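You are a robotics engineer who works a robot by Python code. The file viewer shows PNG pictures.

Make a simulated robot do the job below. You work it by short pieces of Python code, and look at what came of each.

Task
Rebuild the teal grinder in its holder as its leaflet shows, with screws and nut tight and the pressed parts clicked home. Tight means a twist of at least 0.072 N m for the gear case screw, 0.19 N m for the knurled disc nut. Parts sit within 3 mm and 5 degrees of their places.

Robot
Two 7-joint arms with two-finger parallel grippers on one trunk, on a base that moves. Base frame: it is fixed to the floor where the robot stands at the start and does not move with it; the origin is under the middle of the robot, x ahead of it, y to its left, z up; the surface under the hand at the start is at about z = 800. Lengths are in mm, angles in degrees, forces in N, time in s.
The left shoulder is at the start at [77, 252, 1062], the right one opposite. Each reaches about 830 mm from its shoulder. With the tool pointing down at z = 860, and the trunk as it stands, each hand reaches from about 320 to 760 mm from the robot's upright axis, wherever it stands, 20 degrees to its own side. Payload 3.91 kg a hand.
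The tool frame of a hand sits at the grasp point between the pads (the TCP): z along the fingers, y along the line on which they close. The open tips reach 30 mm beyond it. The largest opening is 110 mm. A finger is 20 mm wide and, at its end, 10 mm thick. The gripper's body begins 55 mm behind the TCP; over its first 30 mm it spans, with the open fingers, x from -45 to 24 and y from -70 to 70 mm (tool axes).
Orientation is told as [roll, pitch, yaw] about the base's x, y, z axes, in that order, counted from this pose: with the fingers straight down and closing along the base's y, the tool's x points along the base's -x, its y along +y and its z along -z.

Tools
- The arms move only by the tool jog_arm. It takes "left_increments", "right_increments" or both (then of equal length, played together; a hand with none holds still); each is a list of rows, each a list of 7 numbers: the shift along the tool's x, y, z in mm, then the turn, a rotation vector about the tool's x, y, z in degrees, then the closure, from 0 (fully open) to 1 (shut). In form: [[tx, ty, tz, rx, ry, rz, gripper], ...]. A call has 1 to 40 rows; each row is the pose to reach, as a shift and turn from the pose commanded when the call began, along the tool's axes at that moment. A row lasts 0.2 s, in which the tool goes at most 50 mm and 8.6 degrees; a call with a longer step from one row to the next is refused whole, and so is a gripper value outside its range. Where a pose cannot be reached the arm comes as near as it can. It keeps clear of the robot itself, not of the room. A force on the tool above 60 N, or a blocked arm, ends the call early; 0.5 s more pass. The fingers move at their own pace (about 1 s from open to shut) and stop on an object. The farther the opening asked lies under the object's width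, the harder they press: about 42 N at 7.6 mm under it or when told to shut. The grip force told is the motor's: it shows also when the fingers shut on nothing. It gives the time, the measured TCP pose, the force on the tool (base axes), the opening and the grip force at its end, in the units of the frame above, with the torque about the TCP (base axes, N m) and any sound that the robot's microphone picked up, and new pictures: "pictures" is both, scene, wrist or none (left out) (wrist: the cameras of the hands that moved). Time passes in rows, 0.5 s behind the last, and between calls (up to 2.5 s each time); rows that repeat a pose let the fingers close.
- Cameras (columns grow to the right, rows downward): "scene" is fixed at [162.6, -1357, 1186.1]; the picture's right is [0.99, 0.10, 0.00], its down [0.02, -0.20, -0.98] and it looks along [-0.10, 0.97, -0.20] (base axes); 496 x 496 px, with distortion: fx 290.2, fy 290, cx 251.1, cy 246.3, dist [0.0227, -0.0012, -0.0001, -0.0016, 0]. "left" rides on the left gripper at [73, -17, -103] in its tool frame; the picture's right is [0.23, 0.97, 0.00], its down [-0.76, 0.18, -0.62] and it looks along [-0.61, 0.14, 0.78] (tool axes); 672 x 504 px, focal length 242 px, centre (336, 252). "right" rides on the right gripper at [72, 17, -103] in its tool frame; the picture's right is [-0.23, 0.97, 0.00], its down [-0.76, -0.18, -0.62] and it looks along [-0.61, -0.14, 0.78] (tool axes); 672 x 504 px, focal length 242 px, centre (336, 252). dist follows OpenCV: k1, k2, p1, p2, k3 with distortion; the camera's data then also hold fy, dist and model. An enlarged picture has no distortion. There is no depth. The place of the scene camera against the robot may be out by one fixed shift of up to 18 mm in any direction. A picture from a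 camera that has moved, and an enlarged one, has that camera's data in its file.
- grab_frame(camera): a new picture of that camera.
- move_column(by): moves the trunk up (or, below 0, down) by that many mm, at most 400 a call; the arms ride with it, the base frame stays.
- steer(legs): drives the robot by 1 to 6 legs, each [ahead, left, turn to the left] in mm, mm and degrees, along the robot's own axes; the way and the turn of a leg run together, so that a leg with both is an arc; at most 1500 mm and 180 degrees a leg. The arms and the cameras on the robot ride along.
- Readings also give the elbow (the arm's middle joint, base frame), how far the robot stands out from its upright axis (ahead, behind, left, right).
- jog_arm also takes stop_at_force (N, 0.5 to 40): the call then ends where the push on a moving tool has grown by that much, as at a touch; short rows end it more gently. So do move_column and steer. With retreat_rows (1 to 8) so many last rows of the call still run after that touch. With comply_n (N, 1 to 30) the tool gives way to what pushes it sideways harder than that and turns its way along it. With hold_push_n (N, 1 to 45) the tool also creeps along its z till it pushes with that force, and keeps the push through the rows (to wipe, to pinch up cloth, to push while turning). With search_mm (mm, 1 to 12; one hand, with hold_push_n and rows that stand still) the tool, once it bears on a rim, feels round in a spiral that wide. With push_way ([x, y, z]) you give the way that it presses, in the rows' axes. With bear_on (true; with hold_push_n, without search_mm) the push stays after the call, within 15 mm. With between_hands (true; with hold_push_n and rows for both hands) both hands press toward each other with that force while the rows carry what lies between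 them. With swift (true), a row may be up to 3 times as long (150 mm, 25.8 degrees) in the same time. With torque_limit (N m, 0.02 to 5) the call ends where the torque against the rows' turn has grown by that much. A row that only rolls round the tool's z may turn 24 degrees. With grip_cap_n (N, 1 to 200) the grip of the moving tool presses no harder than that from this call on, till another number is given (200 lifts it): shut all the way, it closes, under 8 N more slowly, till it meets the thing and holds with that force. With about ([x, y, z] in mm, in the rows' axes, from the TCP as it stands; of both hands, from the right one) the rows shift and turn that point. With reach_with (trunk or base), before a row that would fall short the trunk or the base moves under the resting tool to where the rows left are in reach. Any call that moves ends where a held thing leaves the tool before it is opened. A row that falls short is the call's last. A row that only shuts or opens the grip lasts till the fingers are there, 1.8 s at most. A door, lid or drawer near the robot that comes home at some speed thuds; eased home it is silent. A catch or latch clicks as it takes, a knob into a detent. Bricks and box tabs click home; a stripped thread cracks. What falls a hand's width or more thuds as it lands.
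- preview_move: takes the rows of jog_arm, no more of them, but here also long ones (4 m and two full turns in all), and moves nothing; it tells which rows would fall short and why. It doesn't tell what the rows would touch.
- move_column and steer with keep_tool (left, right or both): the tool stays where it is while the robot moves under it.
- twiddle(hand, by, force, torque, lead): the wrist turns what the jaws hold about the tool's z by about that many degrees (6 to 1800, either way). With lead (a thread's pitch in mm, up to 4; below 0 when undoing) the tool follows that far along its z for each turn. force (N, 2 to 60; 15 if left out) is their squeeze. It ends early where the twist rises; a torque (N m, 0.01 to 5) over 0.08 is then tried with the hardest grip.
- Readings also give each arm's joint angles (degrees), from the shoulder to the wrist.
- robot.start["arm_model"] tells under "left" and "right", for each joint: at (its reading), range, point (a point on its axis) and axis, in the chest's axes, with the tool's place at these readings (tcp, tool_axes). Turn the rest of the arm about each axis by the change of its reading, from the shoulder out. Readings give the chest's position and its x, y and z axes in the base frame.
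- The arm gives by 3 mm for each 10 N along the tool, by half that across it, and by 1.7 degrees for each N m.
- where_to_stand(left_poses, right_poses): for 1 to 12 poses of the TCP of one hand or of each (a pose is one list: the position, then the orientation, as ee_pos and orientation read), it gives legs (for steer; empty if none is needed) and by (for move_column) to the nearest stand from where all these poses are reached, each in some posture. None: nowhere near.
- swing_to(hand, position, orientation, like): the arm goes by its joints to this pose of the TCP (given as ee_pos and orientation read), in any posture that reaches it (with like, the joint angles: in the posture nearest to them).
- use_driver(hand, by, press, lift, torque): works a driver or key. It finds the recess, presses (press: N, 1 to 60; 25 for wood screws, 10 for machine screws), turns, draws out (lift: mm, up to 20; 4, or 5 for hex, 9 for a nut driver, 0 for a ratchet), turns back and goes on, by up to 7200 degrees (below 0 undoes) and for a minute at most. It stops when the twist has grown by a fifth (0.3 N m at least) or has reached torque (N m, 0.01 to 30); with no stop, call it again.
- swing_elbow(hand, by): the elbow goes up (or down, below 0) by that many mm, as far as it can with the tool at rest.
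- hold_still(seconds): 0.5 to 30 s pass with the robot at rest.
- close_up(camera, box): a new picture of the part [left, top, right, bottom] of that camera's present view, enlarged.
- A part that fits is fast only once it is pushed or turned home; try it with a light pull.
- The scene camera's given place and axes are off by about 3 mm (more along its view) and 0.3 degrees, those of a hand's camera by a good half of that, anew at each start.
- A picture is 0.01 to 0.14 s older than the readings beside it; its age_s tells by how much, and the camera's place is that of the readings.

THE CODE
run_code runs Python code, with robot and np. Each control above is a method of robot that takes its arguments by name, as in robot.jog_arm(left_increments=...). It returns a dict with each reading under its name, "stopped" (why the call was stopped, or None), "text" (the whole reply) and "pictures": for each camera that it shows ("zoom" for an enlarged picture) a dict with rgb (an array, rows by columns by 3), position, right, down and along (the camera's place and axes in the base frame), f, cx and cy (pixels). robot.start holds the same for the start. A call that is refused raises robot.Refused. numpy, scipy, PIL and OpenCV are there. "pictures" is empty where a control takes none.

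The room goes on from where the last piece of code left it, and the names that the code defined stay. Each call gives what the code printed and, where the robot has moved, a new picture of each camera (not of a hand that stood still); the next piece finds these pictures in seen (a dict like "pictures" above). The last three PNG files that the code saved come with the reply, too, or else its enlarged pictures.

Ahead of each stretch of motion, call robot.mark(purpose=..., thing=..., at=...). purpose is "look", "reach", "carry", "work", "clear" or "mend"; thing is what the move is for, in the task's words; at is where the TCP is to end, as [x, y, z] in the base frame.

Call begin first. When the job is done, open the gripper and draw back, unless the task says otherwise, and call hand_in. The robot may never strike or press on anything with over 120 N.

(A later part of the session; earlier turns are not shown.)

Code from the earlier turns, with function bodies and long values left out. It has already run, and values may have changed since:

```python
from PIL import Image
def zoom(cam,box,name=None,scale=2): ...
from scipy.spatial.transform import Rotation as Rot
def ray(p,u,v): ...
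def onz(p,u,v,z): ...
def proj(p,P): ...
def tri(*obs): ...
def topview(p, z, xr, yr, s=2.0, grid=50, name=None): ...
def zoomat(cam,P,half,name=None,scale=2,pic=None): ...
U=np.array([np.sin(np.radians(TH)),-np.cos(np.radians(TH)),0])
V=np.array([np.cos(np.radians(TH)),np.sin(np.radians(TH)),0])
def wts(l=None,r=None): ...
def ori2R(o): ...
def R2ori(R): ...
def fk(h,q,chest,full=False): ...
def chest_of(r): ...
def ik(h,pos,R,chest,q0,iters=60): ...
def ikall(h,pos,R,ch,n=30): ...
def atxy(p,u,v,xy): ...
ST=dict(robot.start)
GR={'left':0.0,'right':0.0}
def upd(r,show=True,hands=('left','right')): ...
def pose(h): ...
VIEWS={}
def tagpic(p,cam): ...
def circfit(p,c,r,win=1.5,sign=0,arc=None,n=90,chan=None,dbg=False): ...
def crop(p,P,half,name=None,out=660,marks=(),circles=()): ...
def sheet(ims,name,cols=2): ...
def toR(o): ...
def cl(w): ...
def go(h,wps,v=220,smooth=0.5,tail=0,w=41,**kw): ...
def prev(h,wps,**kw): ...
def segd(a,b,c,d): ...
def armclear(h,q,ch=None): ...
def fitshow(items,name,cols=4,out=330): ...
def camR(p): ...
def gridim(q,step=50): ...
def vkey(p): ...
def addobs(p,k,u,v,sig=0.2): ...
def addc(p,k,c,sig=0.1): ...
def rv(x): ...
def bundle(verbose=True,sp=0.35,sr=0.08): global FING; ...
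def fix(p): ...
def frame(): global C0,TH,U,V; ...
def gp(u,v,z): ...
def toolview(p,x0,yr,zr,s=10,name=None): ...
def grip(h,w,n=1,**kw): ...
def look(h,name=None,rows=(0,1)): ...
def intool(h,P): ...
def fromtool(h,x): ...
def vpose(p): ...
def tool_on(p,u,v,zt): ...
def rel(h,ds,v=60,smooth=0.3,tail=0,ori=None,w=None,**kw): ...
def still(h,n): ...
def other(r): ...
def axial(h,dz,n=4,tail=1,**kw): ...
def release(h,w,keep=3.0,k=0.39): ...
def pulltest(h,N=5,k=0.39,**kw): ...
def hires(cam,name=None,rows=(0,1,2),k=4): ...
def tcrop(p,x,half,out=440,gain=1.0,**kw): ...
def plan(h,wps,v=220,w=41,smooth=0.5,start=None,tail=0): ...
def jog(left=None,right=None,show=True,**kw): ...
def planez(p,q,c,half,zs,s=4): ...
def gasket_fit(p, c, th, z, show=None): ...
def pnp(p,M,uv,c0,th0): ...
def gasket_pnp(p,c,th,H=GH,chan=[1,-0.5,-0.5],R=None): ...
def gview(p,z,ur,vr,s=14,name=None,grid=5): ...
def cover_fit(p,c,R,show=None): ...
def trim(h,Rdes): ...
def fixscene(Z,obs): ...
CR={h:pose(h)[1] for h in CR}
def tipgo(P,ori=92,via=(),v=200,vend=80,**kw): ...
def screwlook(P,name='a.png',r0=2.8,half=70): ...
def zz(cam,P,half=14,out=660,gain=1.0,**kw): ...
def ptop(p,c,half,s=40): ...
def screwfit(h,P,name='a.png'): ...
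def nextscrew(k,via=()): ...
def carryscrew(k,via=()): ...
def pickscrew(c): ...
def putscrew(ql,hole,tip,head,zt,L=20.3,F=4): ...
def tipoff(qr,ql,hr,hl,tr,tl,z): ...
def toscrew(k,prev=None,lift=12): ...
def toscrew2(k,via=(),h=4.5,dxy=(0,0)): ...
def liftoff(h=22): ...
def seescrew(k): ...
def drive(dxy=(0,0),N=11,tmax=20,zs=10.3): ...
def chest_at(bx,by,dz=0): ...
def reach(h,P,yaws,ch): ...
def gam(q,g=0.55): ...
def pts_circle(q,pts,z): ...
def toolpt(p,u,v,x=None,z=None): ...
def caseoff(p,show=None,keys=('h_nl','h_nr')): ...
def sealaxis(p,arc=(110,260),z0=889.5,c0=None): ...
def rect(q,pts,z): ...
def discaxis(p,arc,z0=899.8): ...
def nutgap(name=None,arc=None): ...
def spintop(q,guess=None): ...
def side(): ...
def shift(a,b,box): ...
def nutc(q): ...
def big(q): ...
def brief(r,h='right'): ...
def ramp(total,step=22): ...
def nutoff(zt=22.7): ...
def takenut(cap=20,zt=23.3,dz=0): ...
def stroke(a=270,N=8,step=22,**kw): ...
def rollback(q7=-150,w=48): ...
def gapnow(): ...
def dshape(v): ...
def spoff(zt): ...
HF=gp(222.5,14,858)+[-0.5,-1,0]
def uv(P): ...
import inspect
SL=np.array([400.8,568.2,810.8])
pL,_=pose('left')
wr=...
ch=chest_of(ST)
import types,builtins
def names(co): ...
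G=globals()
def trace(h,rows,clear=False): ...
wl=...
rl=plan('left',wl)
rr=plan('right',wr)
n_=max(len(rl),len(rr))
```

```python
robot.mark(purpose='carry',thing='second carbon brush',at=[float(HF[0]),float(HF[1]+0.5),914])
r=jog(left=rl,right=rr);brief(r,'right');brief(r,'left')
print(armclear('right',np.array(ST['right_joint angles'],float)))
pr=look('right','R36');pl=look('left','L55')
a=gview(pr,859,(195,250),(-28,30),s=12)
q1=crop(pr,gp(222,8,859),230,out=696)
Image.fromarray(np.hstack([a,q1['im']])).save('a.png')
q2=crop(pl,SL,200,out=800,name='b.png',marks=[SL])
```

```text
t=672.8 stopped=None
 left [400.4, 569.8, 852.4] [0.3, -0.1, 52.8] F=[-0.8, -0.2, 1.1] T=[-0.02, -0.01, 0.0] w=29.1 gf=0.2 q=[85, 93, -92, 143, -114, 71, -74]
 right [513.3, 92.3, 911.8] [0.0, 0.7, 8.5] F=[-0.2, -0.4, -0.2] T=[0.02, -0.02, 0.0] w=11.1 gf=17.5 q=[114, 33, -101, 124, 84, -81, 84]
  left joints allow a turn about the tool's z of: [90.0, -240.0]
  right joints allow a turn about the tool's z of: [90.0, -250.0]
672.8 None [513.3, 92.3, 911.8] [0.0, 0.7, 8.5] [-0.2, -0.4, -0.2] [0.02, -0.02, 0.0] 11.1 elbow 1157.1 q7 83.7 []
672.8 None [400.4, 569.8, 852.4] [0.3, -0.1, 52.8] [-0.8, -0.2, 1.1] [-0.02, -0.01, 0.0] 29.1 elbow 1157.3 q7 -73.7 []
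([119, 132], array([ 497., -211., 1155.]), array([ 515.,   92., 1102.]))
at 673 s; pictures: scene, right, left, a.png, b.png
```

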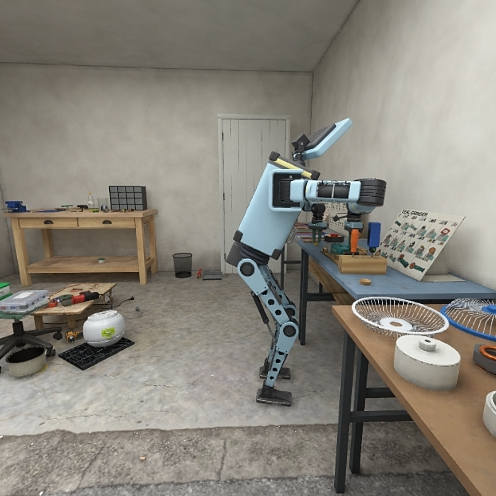

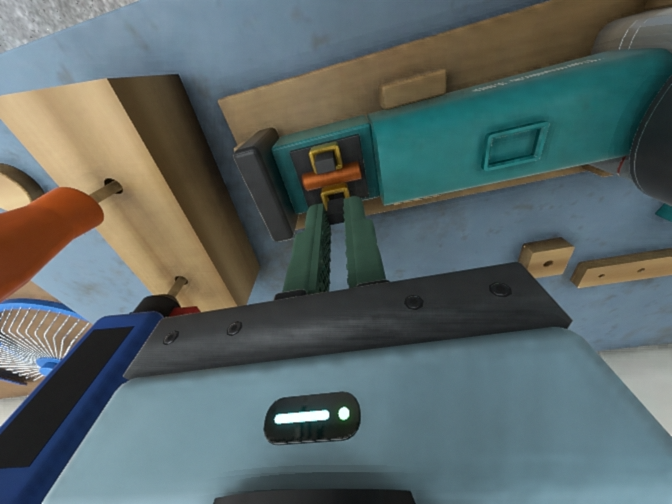

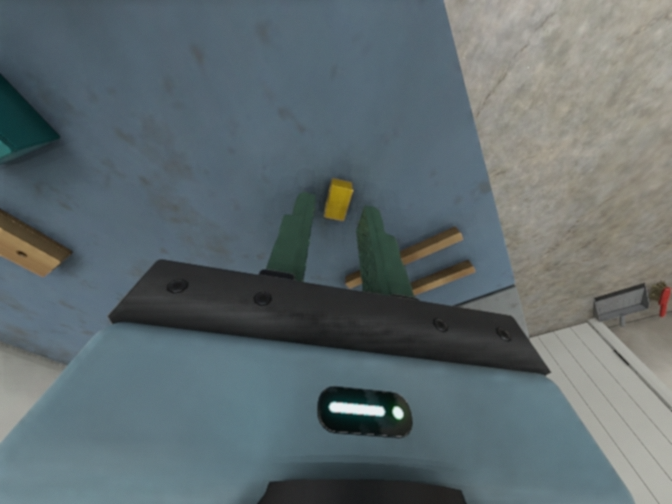

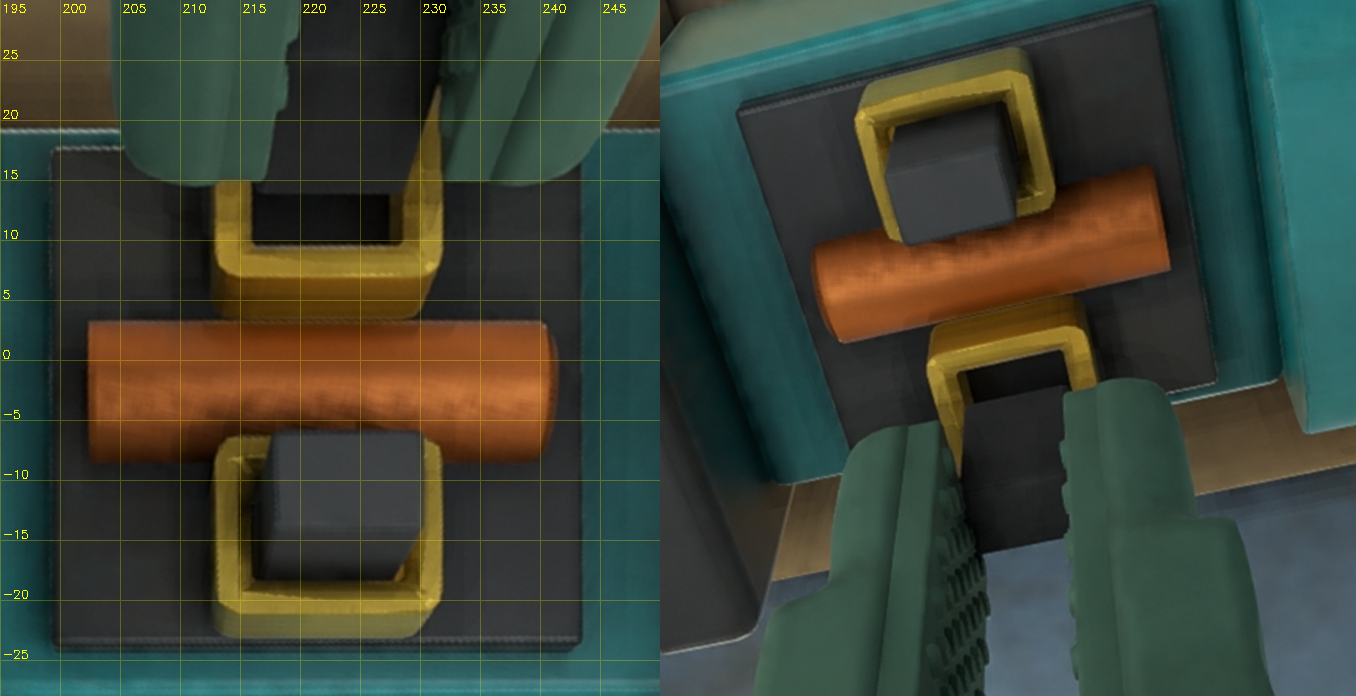

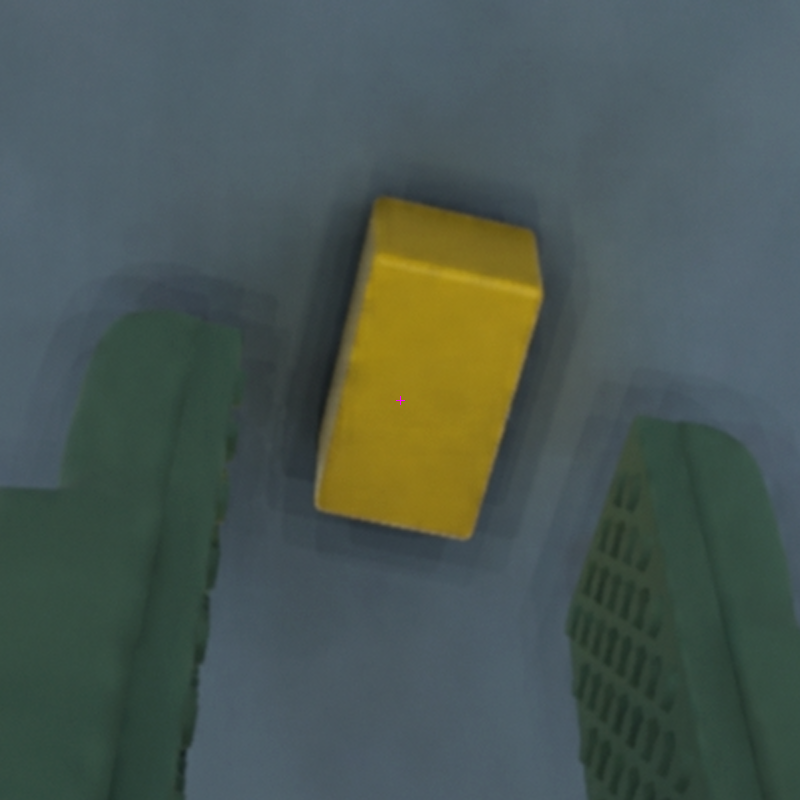

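```python
for uu,vv in((216.1,13.9),(228.5,13.9)):
    u_,v_=proj(pr,gp(uu,vv,859));print(toolpt(pr,u_,v_,z=44.6),toolpt(pr,u_,v_,x=4.4))
print('holder in tool',intool(pr,gp(222.3,14.35,859)) if True else '')
print(uv(pose('right')[0]),uv(fromtool(pr,[0.4,0.1,44.6])),fromtool(pr,[0.4,0.1,44.6]))
Pq=rect(q2,[(376,253),(543,292),(471,541),(315,510)],810.8)
print(onz(q2,378,197,798.8),onz(q2,534,231,798.8))
print(pose('left')[0],vpose(pl)[0])
```

```text
[ 3.8  6.1 44.6] [ 4.4  6.2 43.4]
[ 3.9 -5.6 44.6] [ 4.4 -5.5 43.5]
Traceback (most recent call last):
  File "code238", line 3, in <module>
    print('holder in tool',intool(pr,gp(222.3,14.35,859)) if True else '')
                           ~~~~~~^^^^^^^^^^^^^^^^^^^^^^^^
  File "code33", line 7, in intool
    def intool(h,P): t,R=pose(h);return (R.T@(np.array(P)-t))
                         ~~~~^^^
  File "code18", line 16, in pose
    def pose(h): return np.array(ST[h+'_ee_pos'],float),ori2R(ST[h+'_orientation'])
                                    ~^~~~~~~~~~
TypeError: unsupported operand type(s) for +: 'dict' and 'str'
at 673 s; pictures: none, as the robot has not moved
```

```python
print('holder in tool',intool('right',gp(222.3,14.35,859)))
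bb=fromtool('right',[0.0,0.25,44.4]);print(uv(pose('right')[0]),uv(bb),bb)
Pq=rect(q2,[(376,253),(543,292),(471,541),(315,510)],810.8)
print(onz(q2,378,197,798.8),onz(q2,534,231,798.8))
print(pose('left')[0],vpose(pl)[0],vpose(pr)[0])
```

```text
holder in tool [-0.54529973 -0.66501845 52.79727835]
[221.63  14.45] [221.39  13.91] [512.72657099  92.46707699 867.40331359]
centre [399.06 569.47] side01 13.85 at 142.3 side03 23.91 at 52.7
[397.27879422 555.95102019 798.8       ] [386.44176355 564.10897927 798.8       ]
[400.4 569.8 852.4] [400.4 569.8 852.4] [513.3  92.3 911.8]
at 673 s; pictures: none, as the robot has not moved
```

```python
p_,R_=pose('right')
Rt=trim('right',8.4);Rt=CR['right']@rv(0.6*np.degrees(Rot.from_matrix(CR['right'].T@Rt).as_rotvec()))
sh=(Rt-CR['right'])@np.array([0,0,44.5]);print(sh)
d=0.9*U+0.4*V-sh;d[2]=0
robot.mark(purpose='carry',thing='second carbon brush',at=[float(x) for x in p_+d+[0,0,-18]])
r=go('right',[(p_+d+[0,0,-4],Rt,None,22),(p_+d+[0,0,-21],Rt,None,14)],smooth=0.3,tail=1,stop_at_force=4)
brief(r,'right')
pr=look('right','R37')
a=gview(pr,859,(195,250),(-28,30),s=12)
q1=crop(pr,gp(222,8,859),230,out=696)
Image.fromarray(np.hstack([a,q1['im']])).save('a.png')
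```

```text
[0.32268315 0.04776482 0.00119544]
t=675.1 stopped=stopped in row 9 (right hand): the force on the tool changed by as much as was asked; the commanded pose now lies on the row's line, as far along as the tool got
 right [513.3, 90.8, 896.3] [0.1, 0.2, 8.5] F=[-1.1, -0.6, 0.8] T=[-0.05, 0.01, 0.01] w=11.1 gf=17.8 q=[112, 33, -102, 124, 81, -80, 84]
  right joints allow a turn about the tool's z of: [90.0, -250.0]
  stopped in row 9 (right hand): the force on the tool changed by as much as was asked; the commanded pose now lies on the row's line, as far along as the tool got
675.1 stopped in row 9 (right hand): the force on the tool changed by as much as was asked; the commanded pose now lies on the row's line, as far along as the tool got [513.3, 90.8, 896.3] [0.1, 0.2, 8.5] [-1.1, -0.6, 0.8] [-0.05, 0.01, 0.01] 11.1 elbow 1145.8 q7 83.9 []
at 675 s; pictures: scene, right, a.png
```

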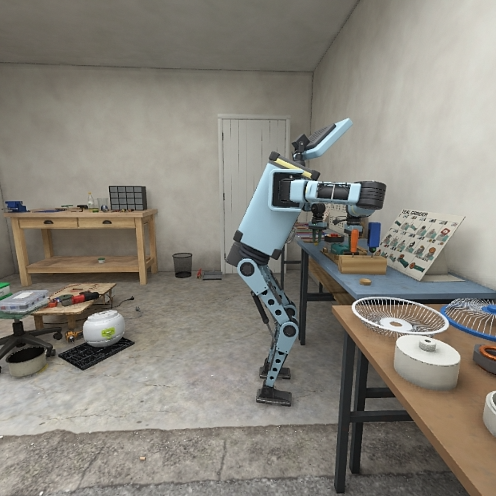

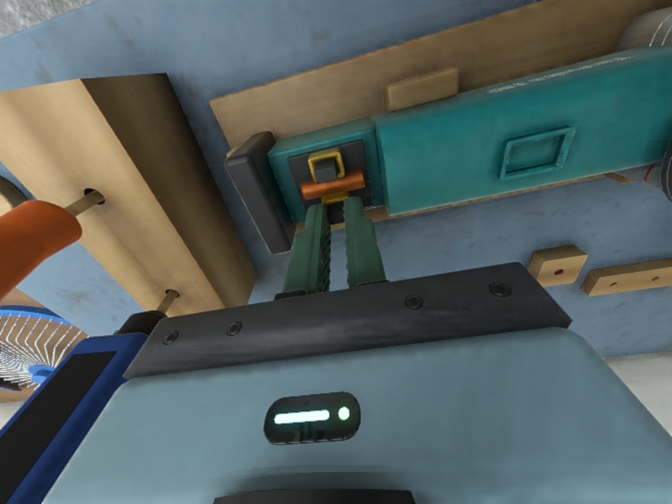

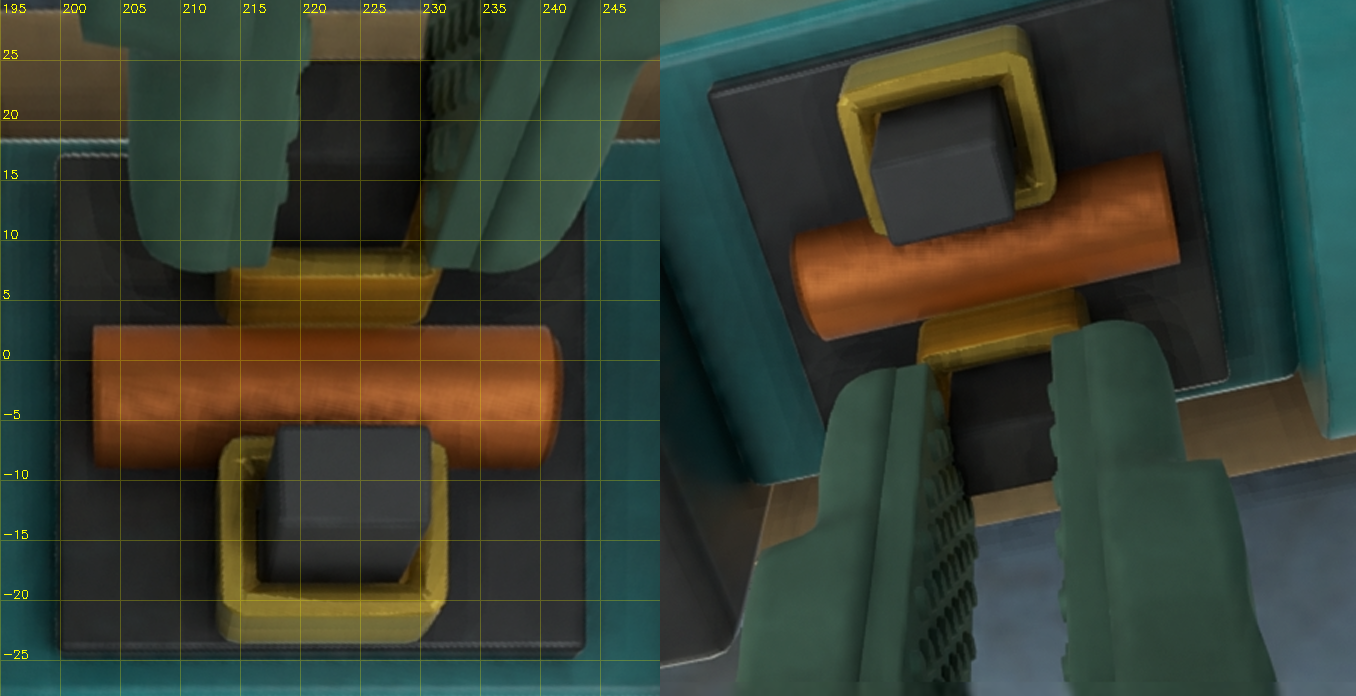

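```python
robot.mark(purpose='work',thing='second carbon brush',at=[513.3,90.8,894.5])
r=jog(right=still('right',6),hold_push_n=10);brief(r,'right');other(r)
print(armclear('right',np.array(ST['right_joint angles'],float)))
pr=look('right','R38')
a=gview(pr,870,(195,250),(-28,30),s=12)
q1=crop(pr,gp(222,8,859),230,out=696)
Image.fromarray(np.hstack([a,q1['im']])).save('a.png')
```

```text
t=676.4 stopped=None
 right [513.3, 90.6, 896.2] [0.2, 0.1, 8.5] F=[-2.3, 0.6, 10.1] T=[0.02, 0.08, 0.0] w=11.1 gf=17.8 q=[112, 33, -102, 124, 81, -80, 84]
  left_mean force: [0.07, -0.05, -0.16]
  right_mean force: [-0.86, 0.77, 9.15]
  right joints allow a turn about the tool's z of: [90.0, -250.0]
676.4 None [513.3, 90.6, 896.2] [0.2, 0.1, 8.5] [-2.3, 0.6, 10.1] [0.02, 0.08, 0.0] 11.1 elbow 1148.5 q7 83.8 []
[]
([109, 119], array([ 497., -212., 1145.]), array([ 514.,   90., 1086.]))
at 676 s; pictures: scene, a.png
```

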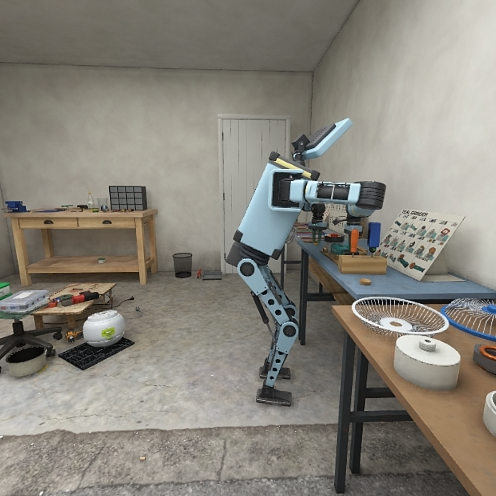

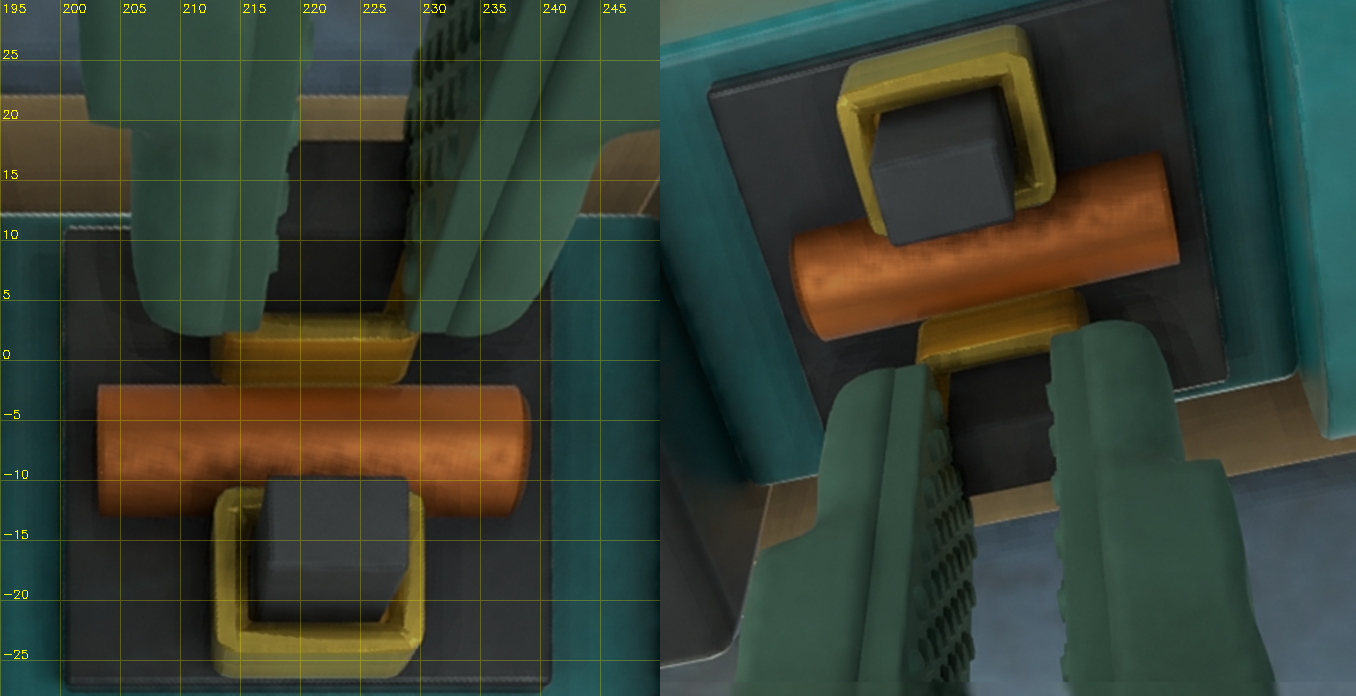

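```python
pL,_=pose('left')
robot.mark(purpose='reach',thing='switch slider',at=[399.1,569.5,835.0])
rl=plan('left',[((399.1,569.5,835.0),None,24)],v=40,smooth=0.35);print(len(rl))
g=GR['right']
rr=[[0,0,-1.4,0,0,0,g],[0,0,-2.8,0,0,0,g]]+[[0,0,-2.8,0,0,0,cl(20)]]*(len(rl)-2)
r=jog(left=rl,right=rr);brief(r,'left');brief(r,'right')
r=jog(left=[[0,0,0,0,0,0,1.0]],grip_cap_n=25);brief(r,'left')
pl=look('left','L56');q2=crop(pl,SL,200,out=700)
pr=look('right','R39');q1=crop(pr,gp(222,8,859),230,out=700)
Image.fromarray(np.hstack([q2['im'],q1['im']])).save('a.png')
```

```text
4
t=677.5 stopped=None
 left [400.2, 570.2, 833.3] [0.3, -0.1, 52.8] F=[-0.8, -0.1, -0.3] T=[0.0, 0.04, 0.0] w=23.8 gf=0.1 q=[83, 92, -93, 141, -118, 69, -73]
 right [513.4, 89.6, 895.0] [0.2, 0.1, 8.5] F=[0.2, 0.1, 0.4] T=[0.0, -0.02, 0.03] w=20.1 gf=0.1 q=[112, 33, -102, 124, 81, -80, 84]
  left joints allow a turn about the tool's z of: [100.0, -240.0]
  right joints allow a turn about the tool's z of: [90.0, -250.0]
677.5 None [400.2, 570.2, 833.3] [0.3, -0.1, 52.8] [-0.8, -0.1, -0.3] [0.0, 0.04, 0.0] 23.8 elbow 1150.6 q7 -72.7 []
677.5 None [513.4, 89.6, 895.0] [0.2, 0.1, 8.5] [0.2, 0.1, 0.4] [0.0, -0.02, 0.03] 20.1 elbow 1145.3 q7 83.8 []
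t=678.5 stopped=None
 left [400.2, 570.0, 833.5] [0.3, -0.1, 52.8] F=[-0.8, 0.4, -0.2] T=[-0.01, -0.02, 0.0] w=13.0 gf=24.1 q=[83, 92, -93, 141, -118, 69, -73]
  left_mean force: [0.25, 0.07, -0.04]
  right_mean force: [0.25, -0.34, 0.04]
  left joints allow a turn about the tool's z of: [100.0, -240.0]
678.5 None [400.2, 570.0, 833.5] [0.3, -0.1, 52.8] [-0.8, 0.4, -0.2] [-0.01, -0.02, 0.0] 13.0 elbow 1150.6 q7 -72.7 []
at 679 s; pictures: scene, right, left, a.png
```

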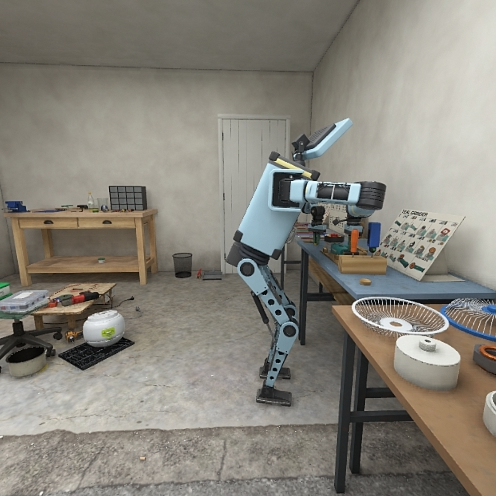

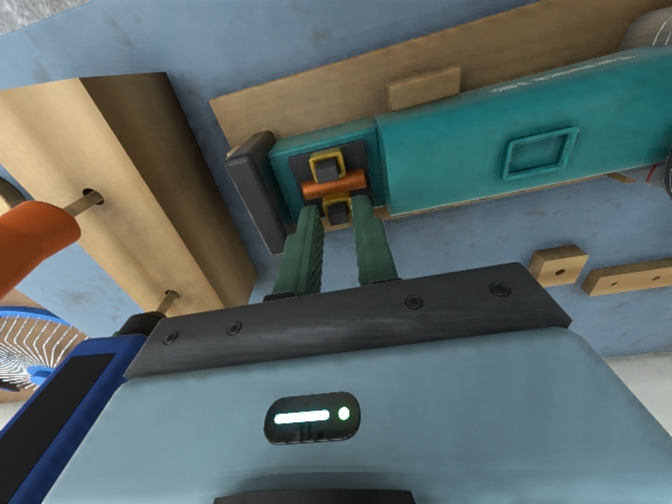

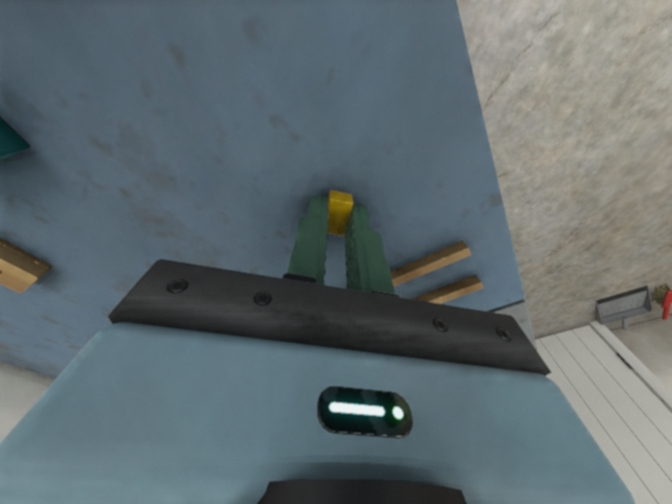

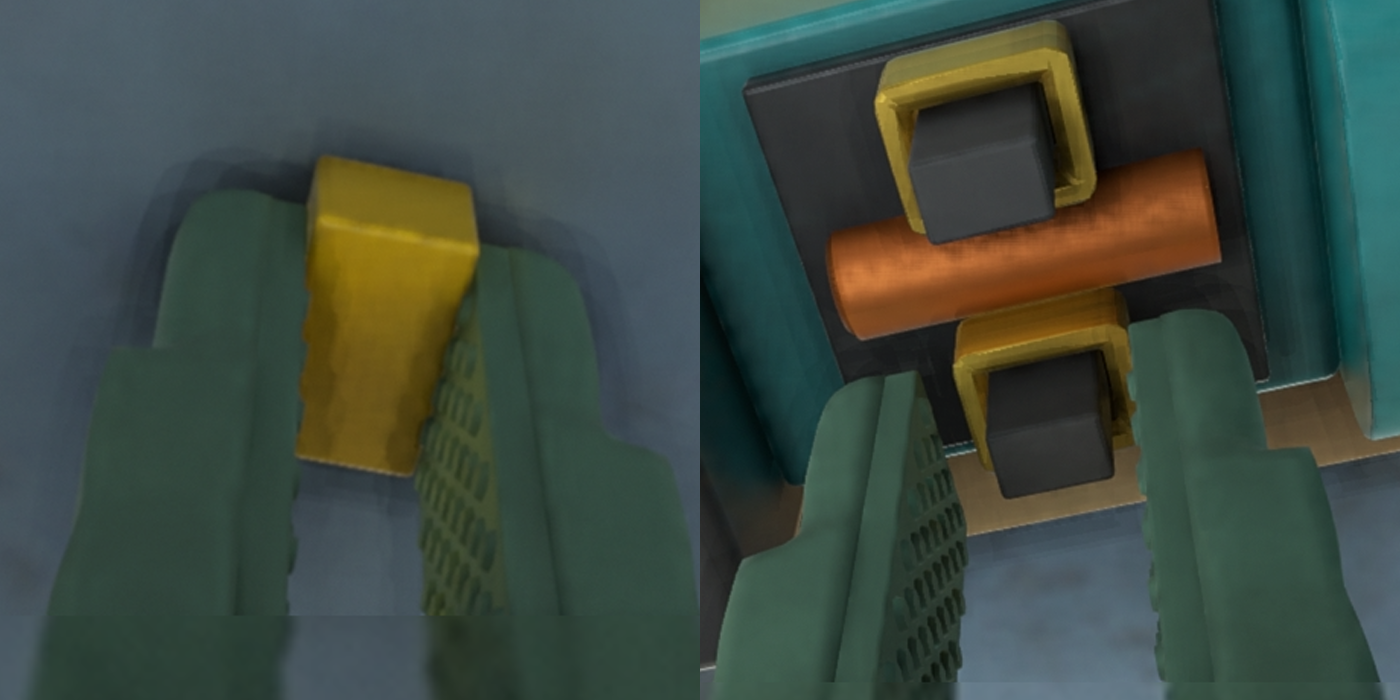

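```python
for z in (22.5,23.5,24.5):
    print(z,[toolpt(q2,u_,v_,z=z) for u_,v_ in((317,222),(478,250),(413,477),(296,457))])
print([toolpt(q2,u_,v_,x=12.3) for u_,v_ in((320,155),(470,185))])
a=gview(pr,872,(90,140),(-20,20),s=13);b=gview(VIEWS['R23'],872,(90,140),(-20,20),s=13);c=gview(VIEWS['L37'],872,(90,140),(-20,20),s=13);d=gview(VIEWS['L33'],872,(90,140),(-20,20),s=13)
Image.fromarray(np.vstack([np.hstack([a,b]),np.hstack([c,d])])).save('a.png')
```

```text
22.5 [array([12.4, -7. , 22.5]), array([12.9,  6.5, 22.5]), array([-10.5,   6.8,  22.5]), array([-10.7,  -4. ,  22.5])]
23.5 [array([11.9, -6.9, 23.5]), array([12.4,  6.7, 23.5]), array([-11.1,   7. ,  23.5]), array([-11.4,  -3.9,  23.5])]
24.5 [array([11.4, -6.8, 24.5]), array([11.9,  6.9, 24.5]), array([-11.8,   7.2,  24.5]), array([-12.1,  -3.8,  24.5])]
[array([12.3, -7. , 35.6]), array([12.3,  6.7, 36.1])]
at 679 s; pictures: a.png
```

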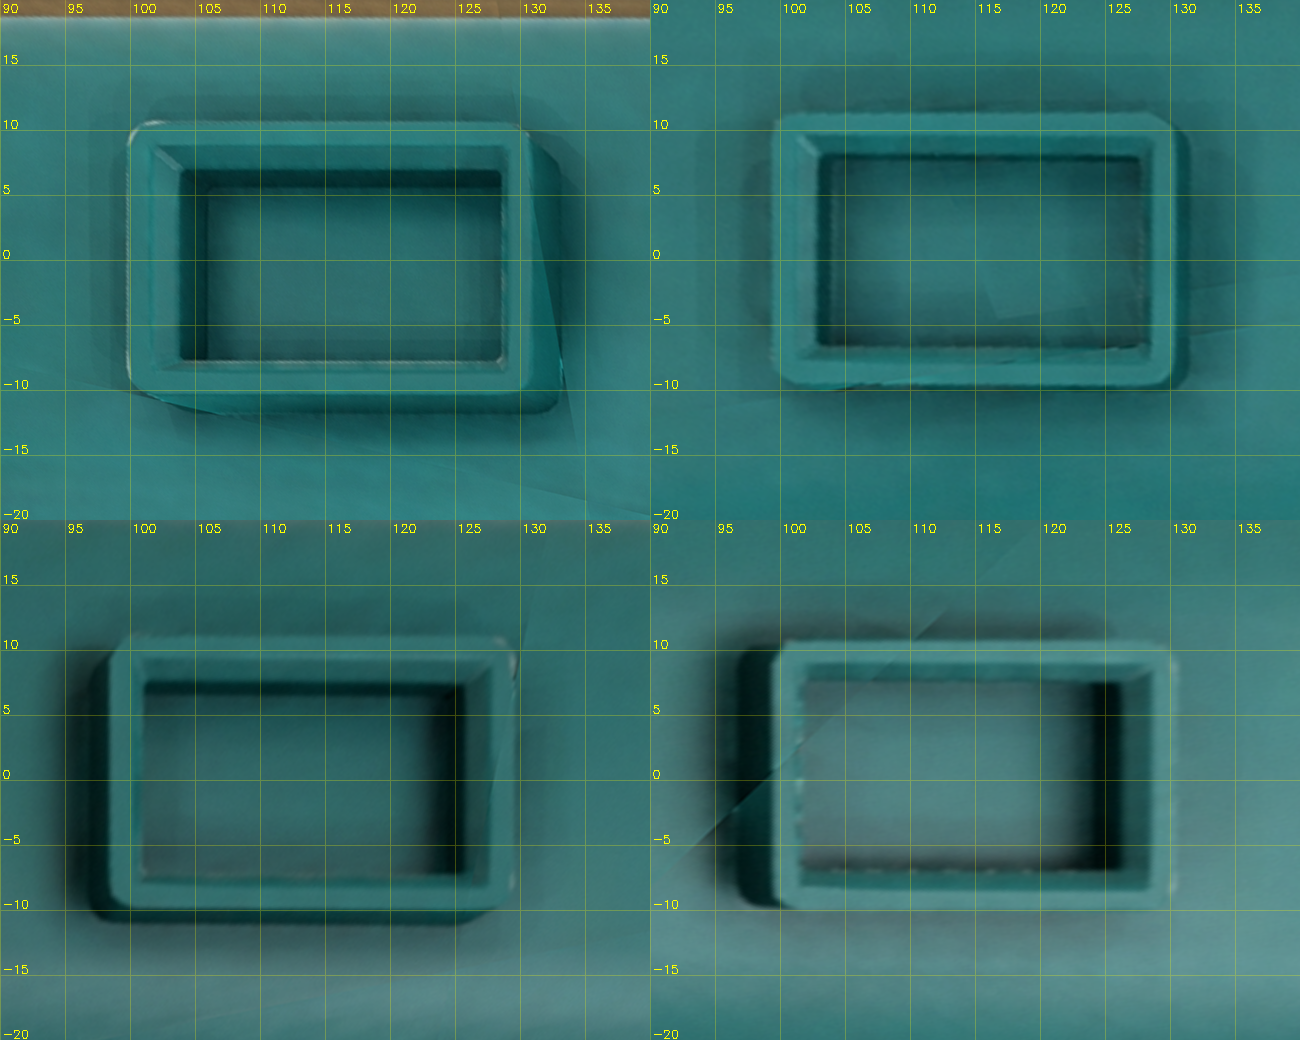

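```python
pL,_=pose('left');pR,_=pose('right')
PK=gp(114.8,0.4,872);print(PK)
wl=[(pL+[1,-0.5,16],None,None,90),((445,553,870),54),((487,480,925),62),((492,345,978),82),((486,235,975),98.4),((PK[0],PK[1]+3,940),98.4),((PK[0],PK[1],915),98.4,None,100)]
wr=[(pR+[0,0,28],None,None,120),((511,86,1010),None),((497,35,1085),14),((435,-130,1088),35)]
rl=plan('left',wl);rr=plan('right',wr);print(len(rl),len(rr));n_=max(len(rl),len(rr))
t_=robot.preview_move(left_increments=rl+[rl[-1]]*(n_-len(rl)),right_increments=rr+[rr[-1]]*(n_-len(rr)))['text'][:500];print(t_)
t2=robot.preview_move(right_increments=rr)['text'][:500];print(t2)
trace('left',rl);trace('right',rr,True)
```

```text
[483.69599711 195.90830342 872.        ]
16 12
every row is in reach
every row is in reach
[400. 570. 837.] [ 0.  0. 53.] 0.0 3 [  60.   93.  -70.  141. -117.   67.  -73.] 
[409. 567. 847.] [ 0.  0. 53.] 0.0 3 [  53.   92.  -60.  141. -115.   69.  -73.] 
[428. 556. 863.] [ 0.  0. 54.] 0.0 3 [  55.   88.  -56.  141. -111.   75.  -72.] 
[452. 535. 883.] [ 0.  0. 56.] 0.0 5 [  70.   82.  -64.  139. -107.   83.  -67.] 
[471. 507. 904.] [ 0. -0. 59.] 0.0 5 [  90.   76.  -79.  139. -103.   86.  -59.] 
[483. 475. 924.] [ 0. -0. 63.] 0.0 6 [102.  70. -88. 138. -99.  87. -48.] 
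[488. 439. 941.] [ 0. -0. 68.] 0.0 6 [110.  62. -92. 138. -96.  88. -36.] 
[490. 401. 956.] [ 0. -0. 74.] 0.0 7 [115.  54. -94. 137. -92.  87. -24.] 
[491. 362. 969.] [ 0.  0. 79.] 0.0 9 [119.  46. -96. 135. -89.  86. -12.] 
[490. 323. 976.] [ 0.  0. 85.] 0.0 12 [121.  38. -96. 132. -87.  85.  -1.] 
[489. 283. 976.] [ 0.  0. 91.] 0.0 15 [122.  30. -97. 129. -87.  83.   9.] 
[486. 244. 969.] [ 0.  0. 96.] 0.0 19 [122.  23. -98. 125. -87.  82.  17.] 
[485. 215. 952.] [ 0.  0. 98.] 0.0 23 [120.  17. -99. 121. -89.  81.  22.] 
[484. 200. 931.] [ 0.  0. 98.] 0.0 25 [ 118.   14. -101.  119.  -92.   80.   23.] 
[484. 196. 919.] [ 0.  0. 98.] 0.0 26 [ 116.   13. -101.  118.  -94.   80.   23.] 
[484. 196. 915.] [ 0.  0. 98.] 0.0 26 [ 116.   13. -102.  118.  -94.   79.   23.] 
[513.  90. 900.] [0. 0. 8.] 0.0 19 [109.  34. -98. 125.  80. -84.  83.] [106, 114]
[513.  89. 916.] [0. 0. 8.] 0.0 19 [111.  34. -97. 125.  83. -84.  84.] [118, 129]
[513.  89. 949.] [0. 0. 8.] 0.0 18 [116.  34. -96. 126.  88. -85.  84.] [143, 158]
[511.  84. 988.] [0. 0. 9.] 0.0 17 [121.  35. -94. 127.  95. -86.  83.] [174, 187]
[ 507.   71. 1027.] [ 0.  0. 10.] 0.0 16 [126.  38. -92. 128. 101. -89.  80.] [192, 208]
[ 500.   49. 1060.] [ 0.  0. 13.] 0.0 15 [130.  42. -89. 129. 106. -92.  75.] [208, 224]
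[ 490.   18. 1080.] [ 0.  0. 16.] 0.0 12 [132.  48. -87. 132. 110. -94.  69.] [217, 231]
[ 476.  -20. 1086.] [-0.  0. 21.] 0.0 9 [132.  56. -85. 135. 111. -97.  60.] [221, 229]
[ 461.  -60. 1087.] [-0. -0. 26.] 0.0 5 [ 131.   65.  -82.  139.  112. -100.   50.] [228, 230]
[ 447.  -98. 1087.] [ 0. -0. 31.] 0.0 3 [ 128.   74.  -77.  141.  113. -103.   39.] [241, 237]
[ 438. -122. 1088.] [-0. -0. 34.] 0.0 3 [ 125.   79.  -73.  141.  113. -105.   32.] [252, 245]
[ 435. -130. 1088.] [-0.  0. 35.] 0.0 3 [ 123.   81.  -71.  141.  113. -106.   29.] [257, 249]
at 679 s; pictures: scene
```

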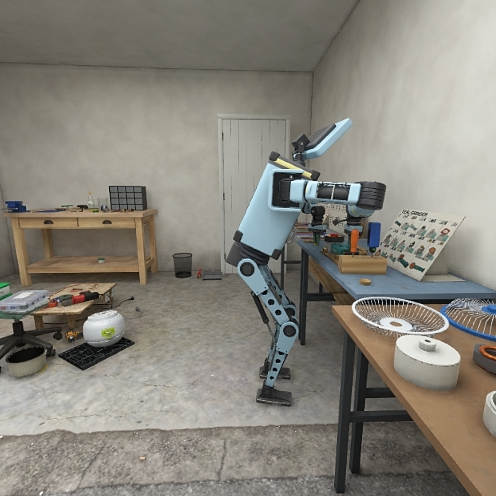

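```python
robot.mark(purpose='carry',thing='switch slider',at=[float(PK[0]),float(PK[1]),915])
r=jog(left=rl,right=rr);brief(r,'left');brief(r,'right')
pl=look('left','L57')
a=gview(pl,872,(90,140),(-25,25),s=14);q1=crop(pl,gp(115,0,875),230,out=700)
Image.fromarray(np.hstack([a,q1['im']])).save('a.png')
```

```text
t=682.2 stopped=None
 left [485.7, 193.9, 913.8] [0.0, -0.4, 98.3] F=[-0.2, -0.9, -0.2] T=[-0.02, -0.02, -0.01] w=13.0 gf=24.6 q=[100, 14, -87, 117, -103, 96, 20]
 right [434.4, -130.1, 1087.3] [0.2, 0.0, 34.8] F=[0.3, -0.7, -0.5] T=[0.01, -0.03, 0.01] w=20.1 gf=0.1 q=[129, 82, -77, 141, 113, -105, 28]
  left joints allow a turn about the tool's z of: [190.0, -150.0]
  right joints allow a turn about the tool's z of: [140.0, -200.0]
682.2 None [485.7, 193.9, 913.8] [0.0, -0.4, 98.3] [-0.2, -0.9, -0.2] [-0.02, -0.02, -0.01] 13.0 elbow 1080.9 q7 20.4 []
682.2 None [434.4, -130.1, 1087.3] [0.2, 0.0, 34.8] [0.3, -0.7, -0.5] [0.01, -0.03, 0.01] 20.1 elbow 1190.9 q7 28.4 []
at 682 s; pictures: scene, right, left, a.png
```

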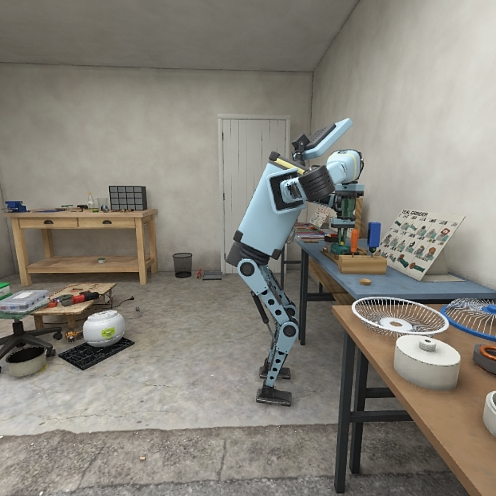

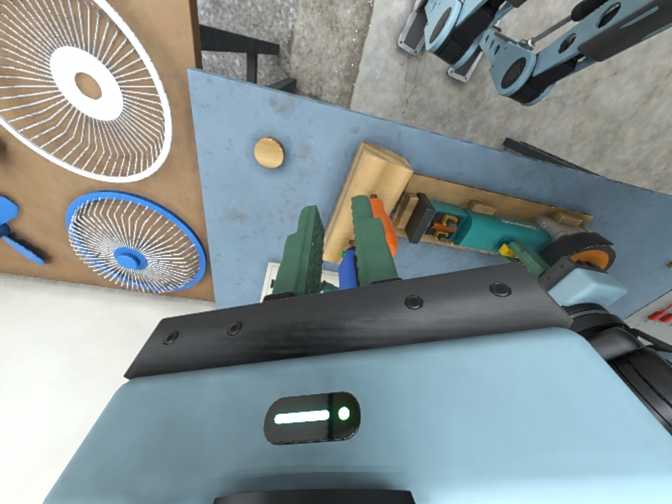

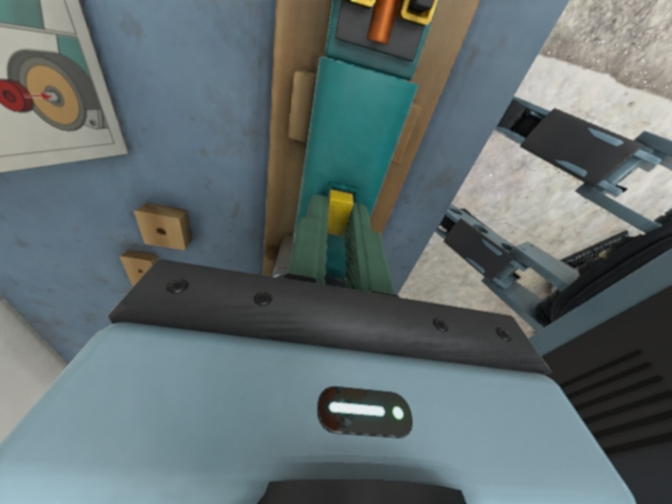

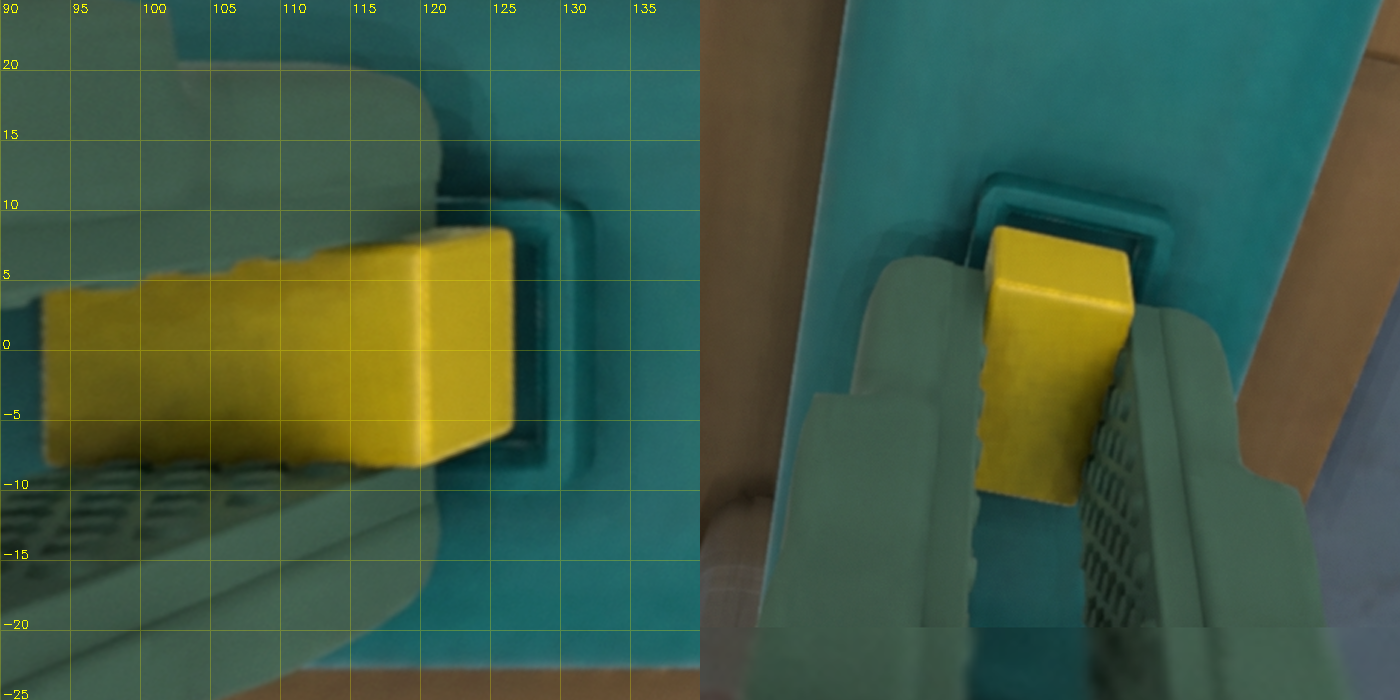

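```python
p_,R_=pose('left')
bb=fromtool('left',[0.35,-0.1,35.8]);print(uv(bb),bb)
d=gp(115.35,0.45,0)-bb;d[2]=0;print(d)
robot.mark(purpose='carry',thing='switch slider',at=[float(x) for x in p_+d+[0,0,-10]])
r=go('left',[(p_+d+[0,0,-2.5],None,None,16),(p_+d+[0,0,-14],None,None,11)],smooth=0.3,tail=1,stop_at_force=4)
brief(r,'left')
pl=look('left','L58')
a=gview(pl,872,(90,140),(-25,25),s=14);q1=crop(pl,gp(115,0,875),230,out=700)
Image.fromarray(np.hstack([a,q1['im']])).save('a.png')
zz('right',gp(115,0,875),half=12,out=700,name='b.png');
```

```text
[117.18   2.19] [485.8133972  193.81542134 877.99842898]
[-1.98707949  1.55621035  0.        ]
t=684.1 stopped=stopped in row 7 (left hand): the force on the tool changed by as much as was asked; the commanded pose now lies on the row's line, as far along as the tool got
 left [483.0, 196.4, 903.8] [0.2, -0.3, 98.3] F=[-0.3, -2.2, -0.8] T=[-0.07, 0.01, -0.01] w=13.0 gf=24.3 q=[99, 14, -88, 117, -104, 95, 20]
  left joints allow a turn about the tool's z of: [190.0, -160.0]
  heard: snap
  stopped in row 7 (left hand): the force on the tool changed by as much as was asked; the commanded pose now lies on the row's line, as far along as the tool got
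684.1 stopped in row 7 (left hand): the force on the tool changed by as much as was asked; the commanded pose now lies on the row's line, as far along as the tool got [483.0, 196.4, 903.8] [0.2, -0.3, 98.3] [-0.3, -2.2, -0.8] [-0.07, 0.01, -0.01] 13.0 elbow 1077.4 q7 20.5 ['heard: snap']
at 684 s; pictures: scene, left, a.png, b.png
```

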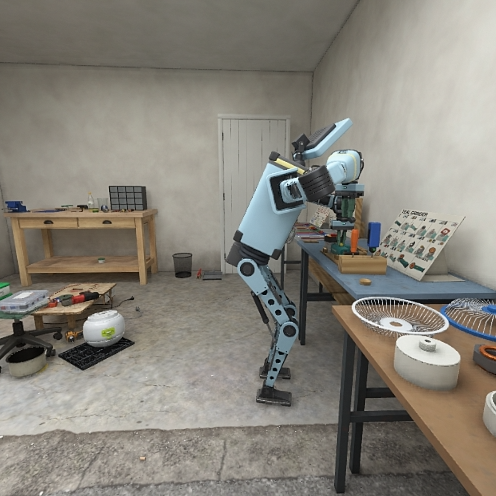

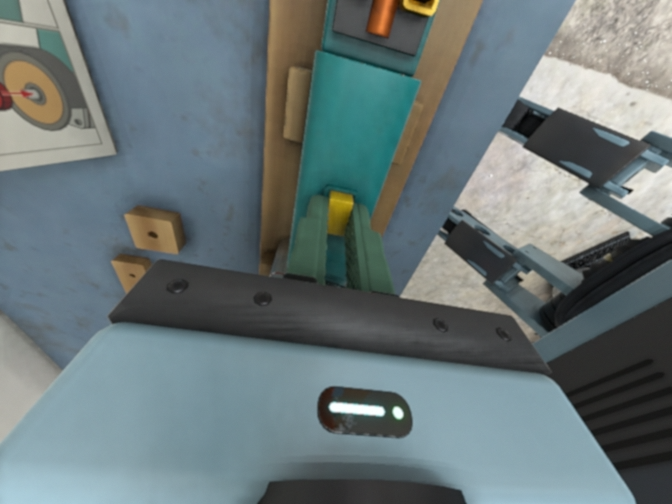

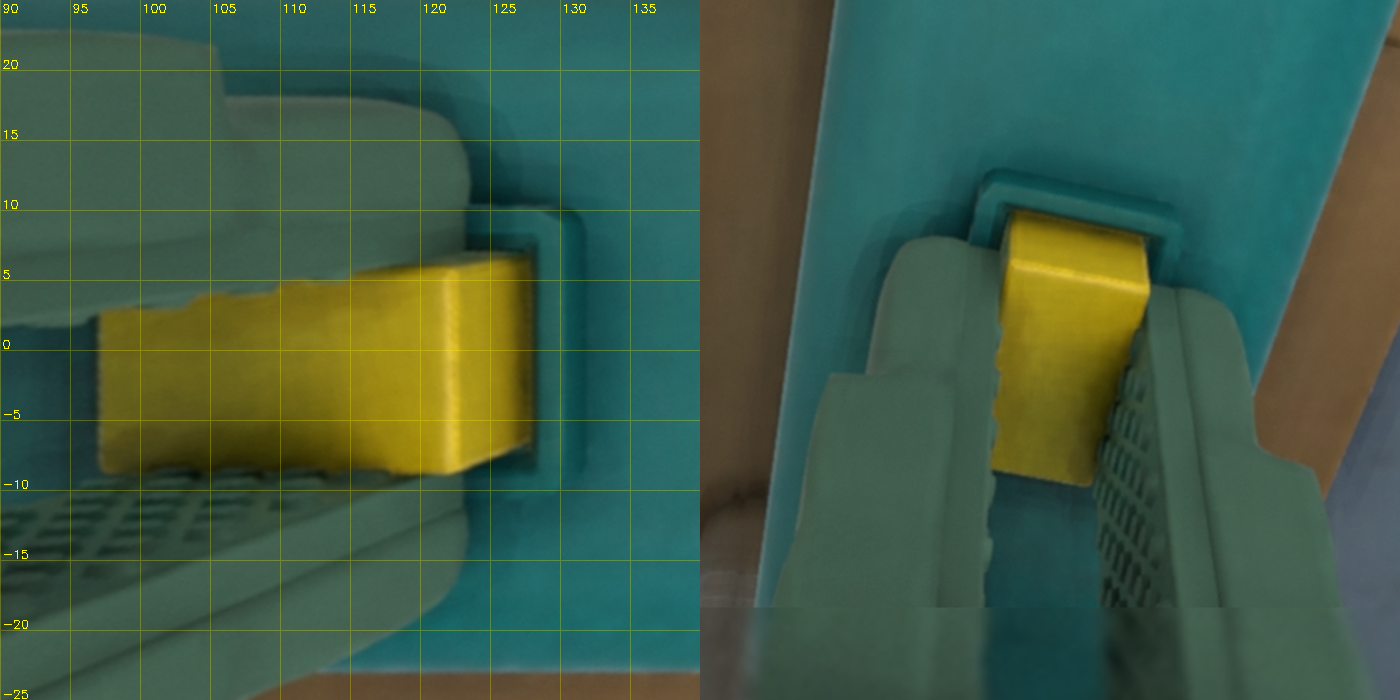

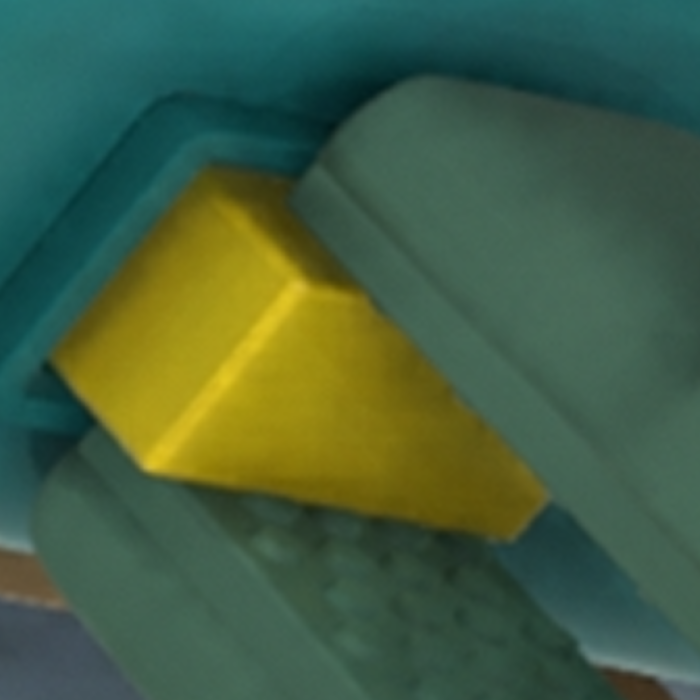

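```python
robot.mark(purpose='work',thing='switch slider',at=[483.0,196.4,904.5])
r=axial('left',-1.2,n=2,tail=3);brief(r,'left')
pl=look('left','L59')
a=gview(pl,872,(90,140),(-25,25),s=14);q1=crop(pl,gp(115,0,875),230,out=700)
Image.fromarray(np.hstack([a,q1['im']])).save('a.png')
```

```text
t=685.1 stopped=None
 left [483.4, 197.1, 905.3] [0.2, -0.3, 98.3] F=[0.1, -1.6, 0.0] T=[-0.08, 0.0, 0.03] w=13.0 gf=25.1 q=[99, 14, -88, 118, -104, 95, 20]
  left_mean force: [0.58, -1.8, -0.62]
  right_mean force: [0.11, 0.06, -0.29]
  left joints allow a turn about the tool's z of: [190.0, -160.0]
  heard: pop
['heard: pop']
685.1 None [483.4, 197.1, 905.3] [0.2, -0.3, 98.3] [0.1, -1.6, 0.0] [-0.08, 0.0, 0.03] 13.0 elbow 1076.4 q7 20.5 ['heard: pop']
at 685 s; pictures: scene, a.png
```

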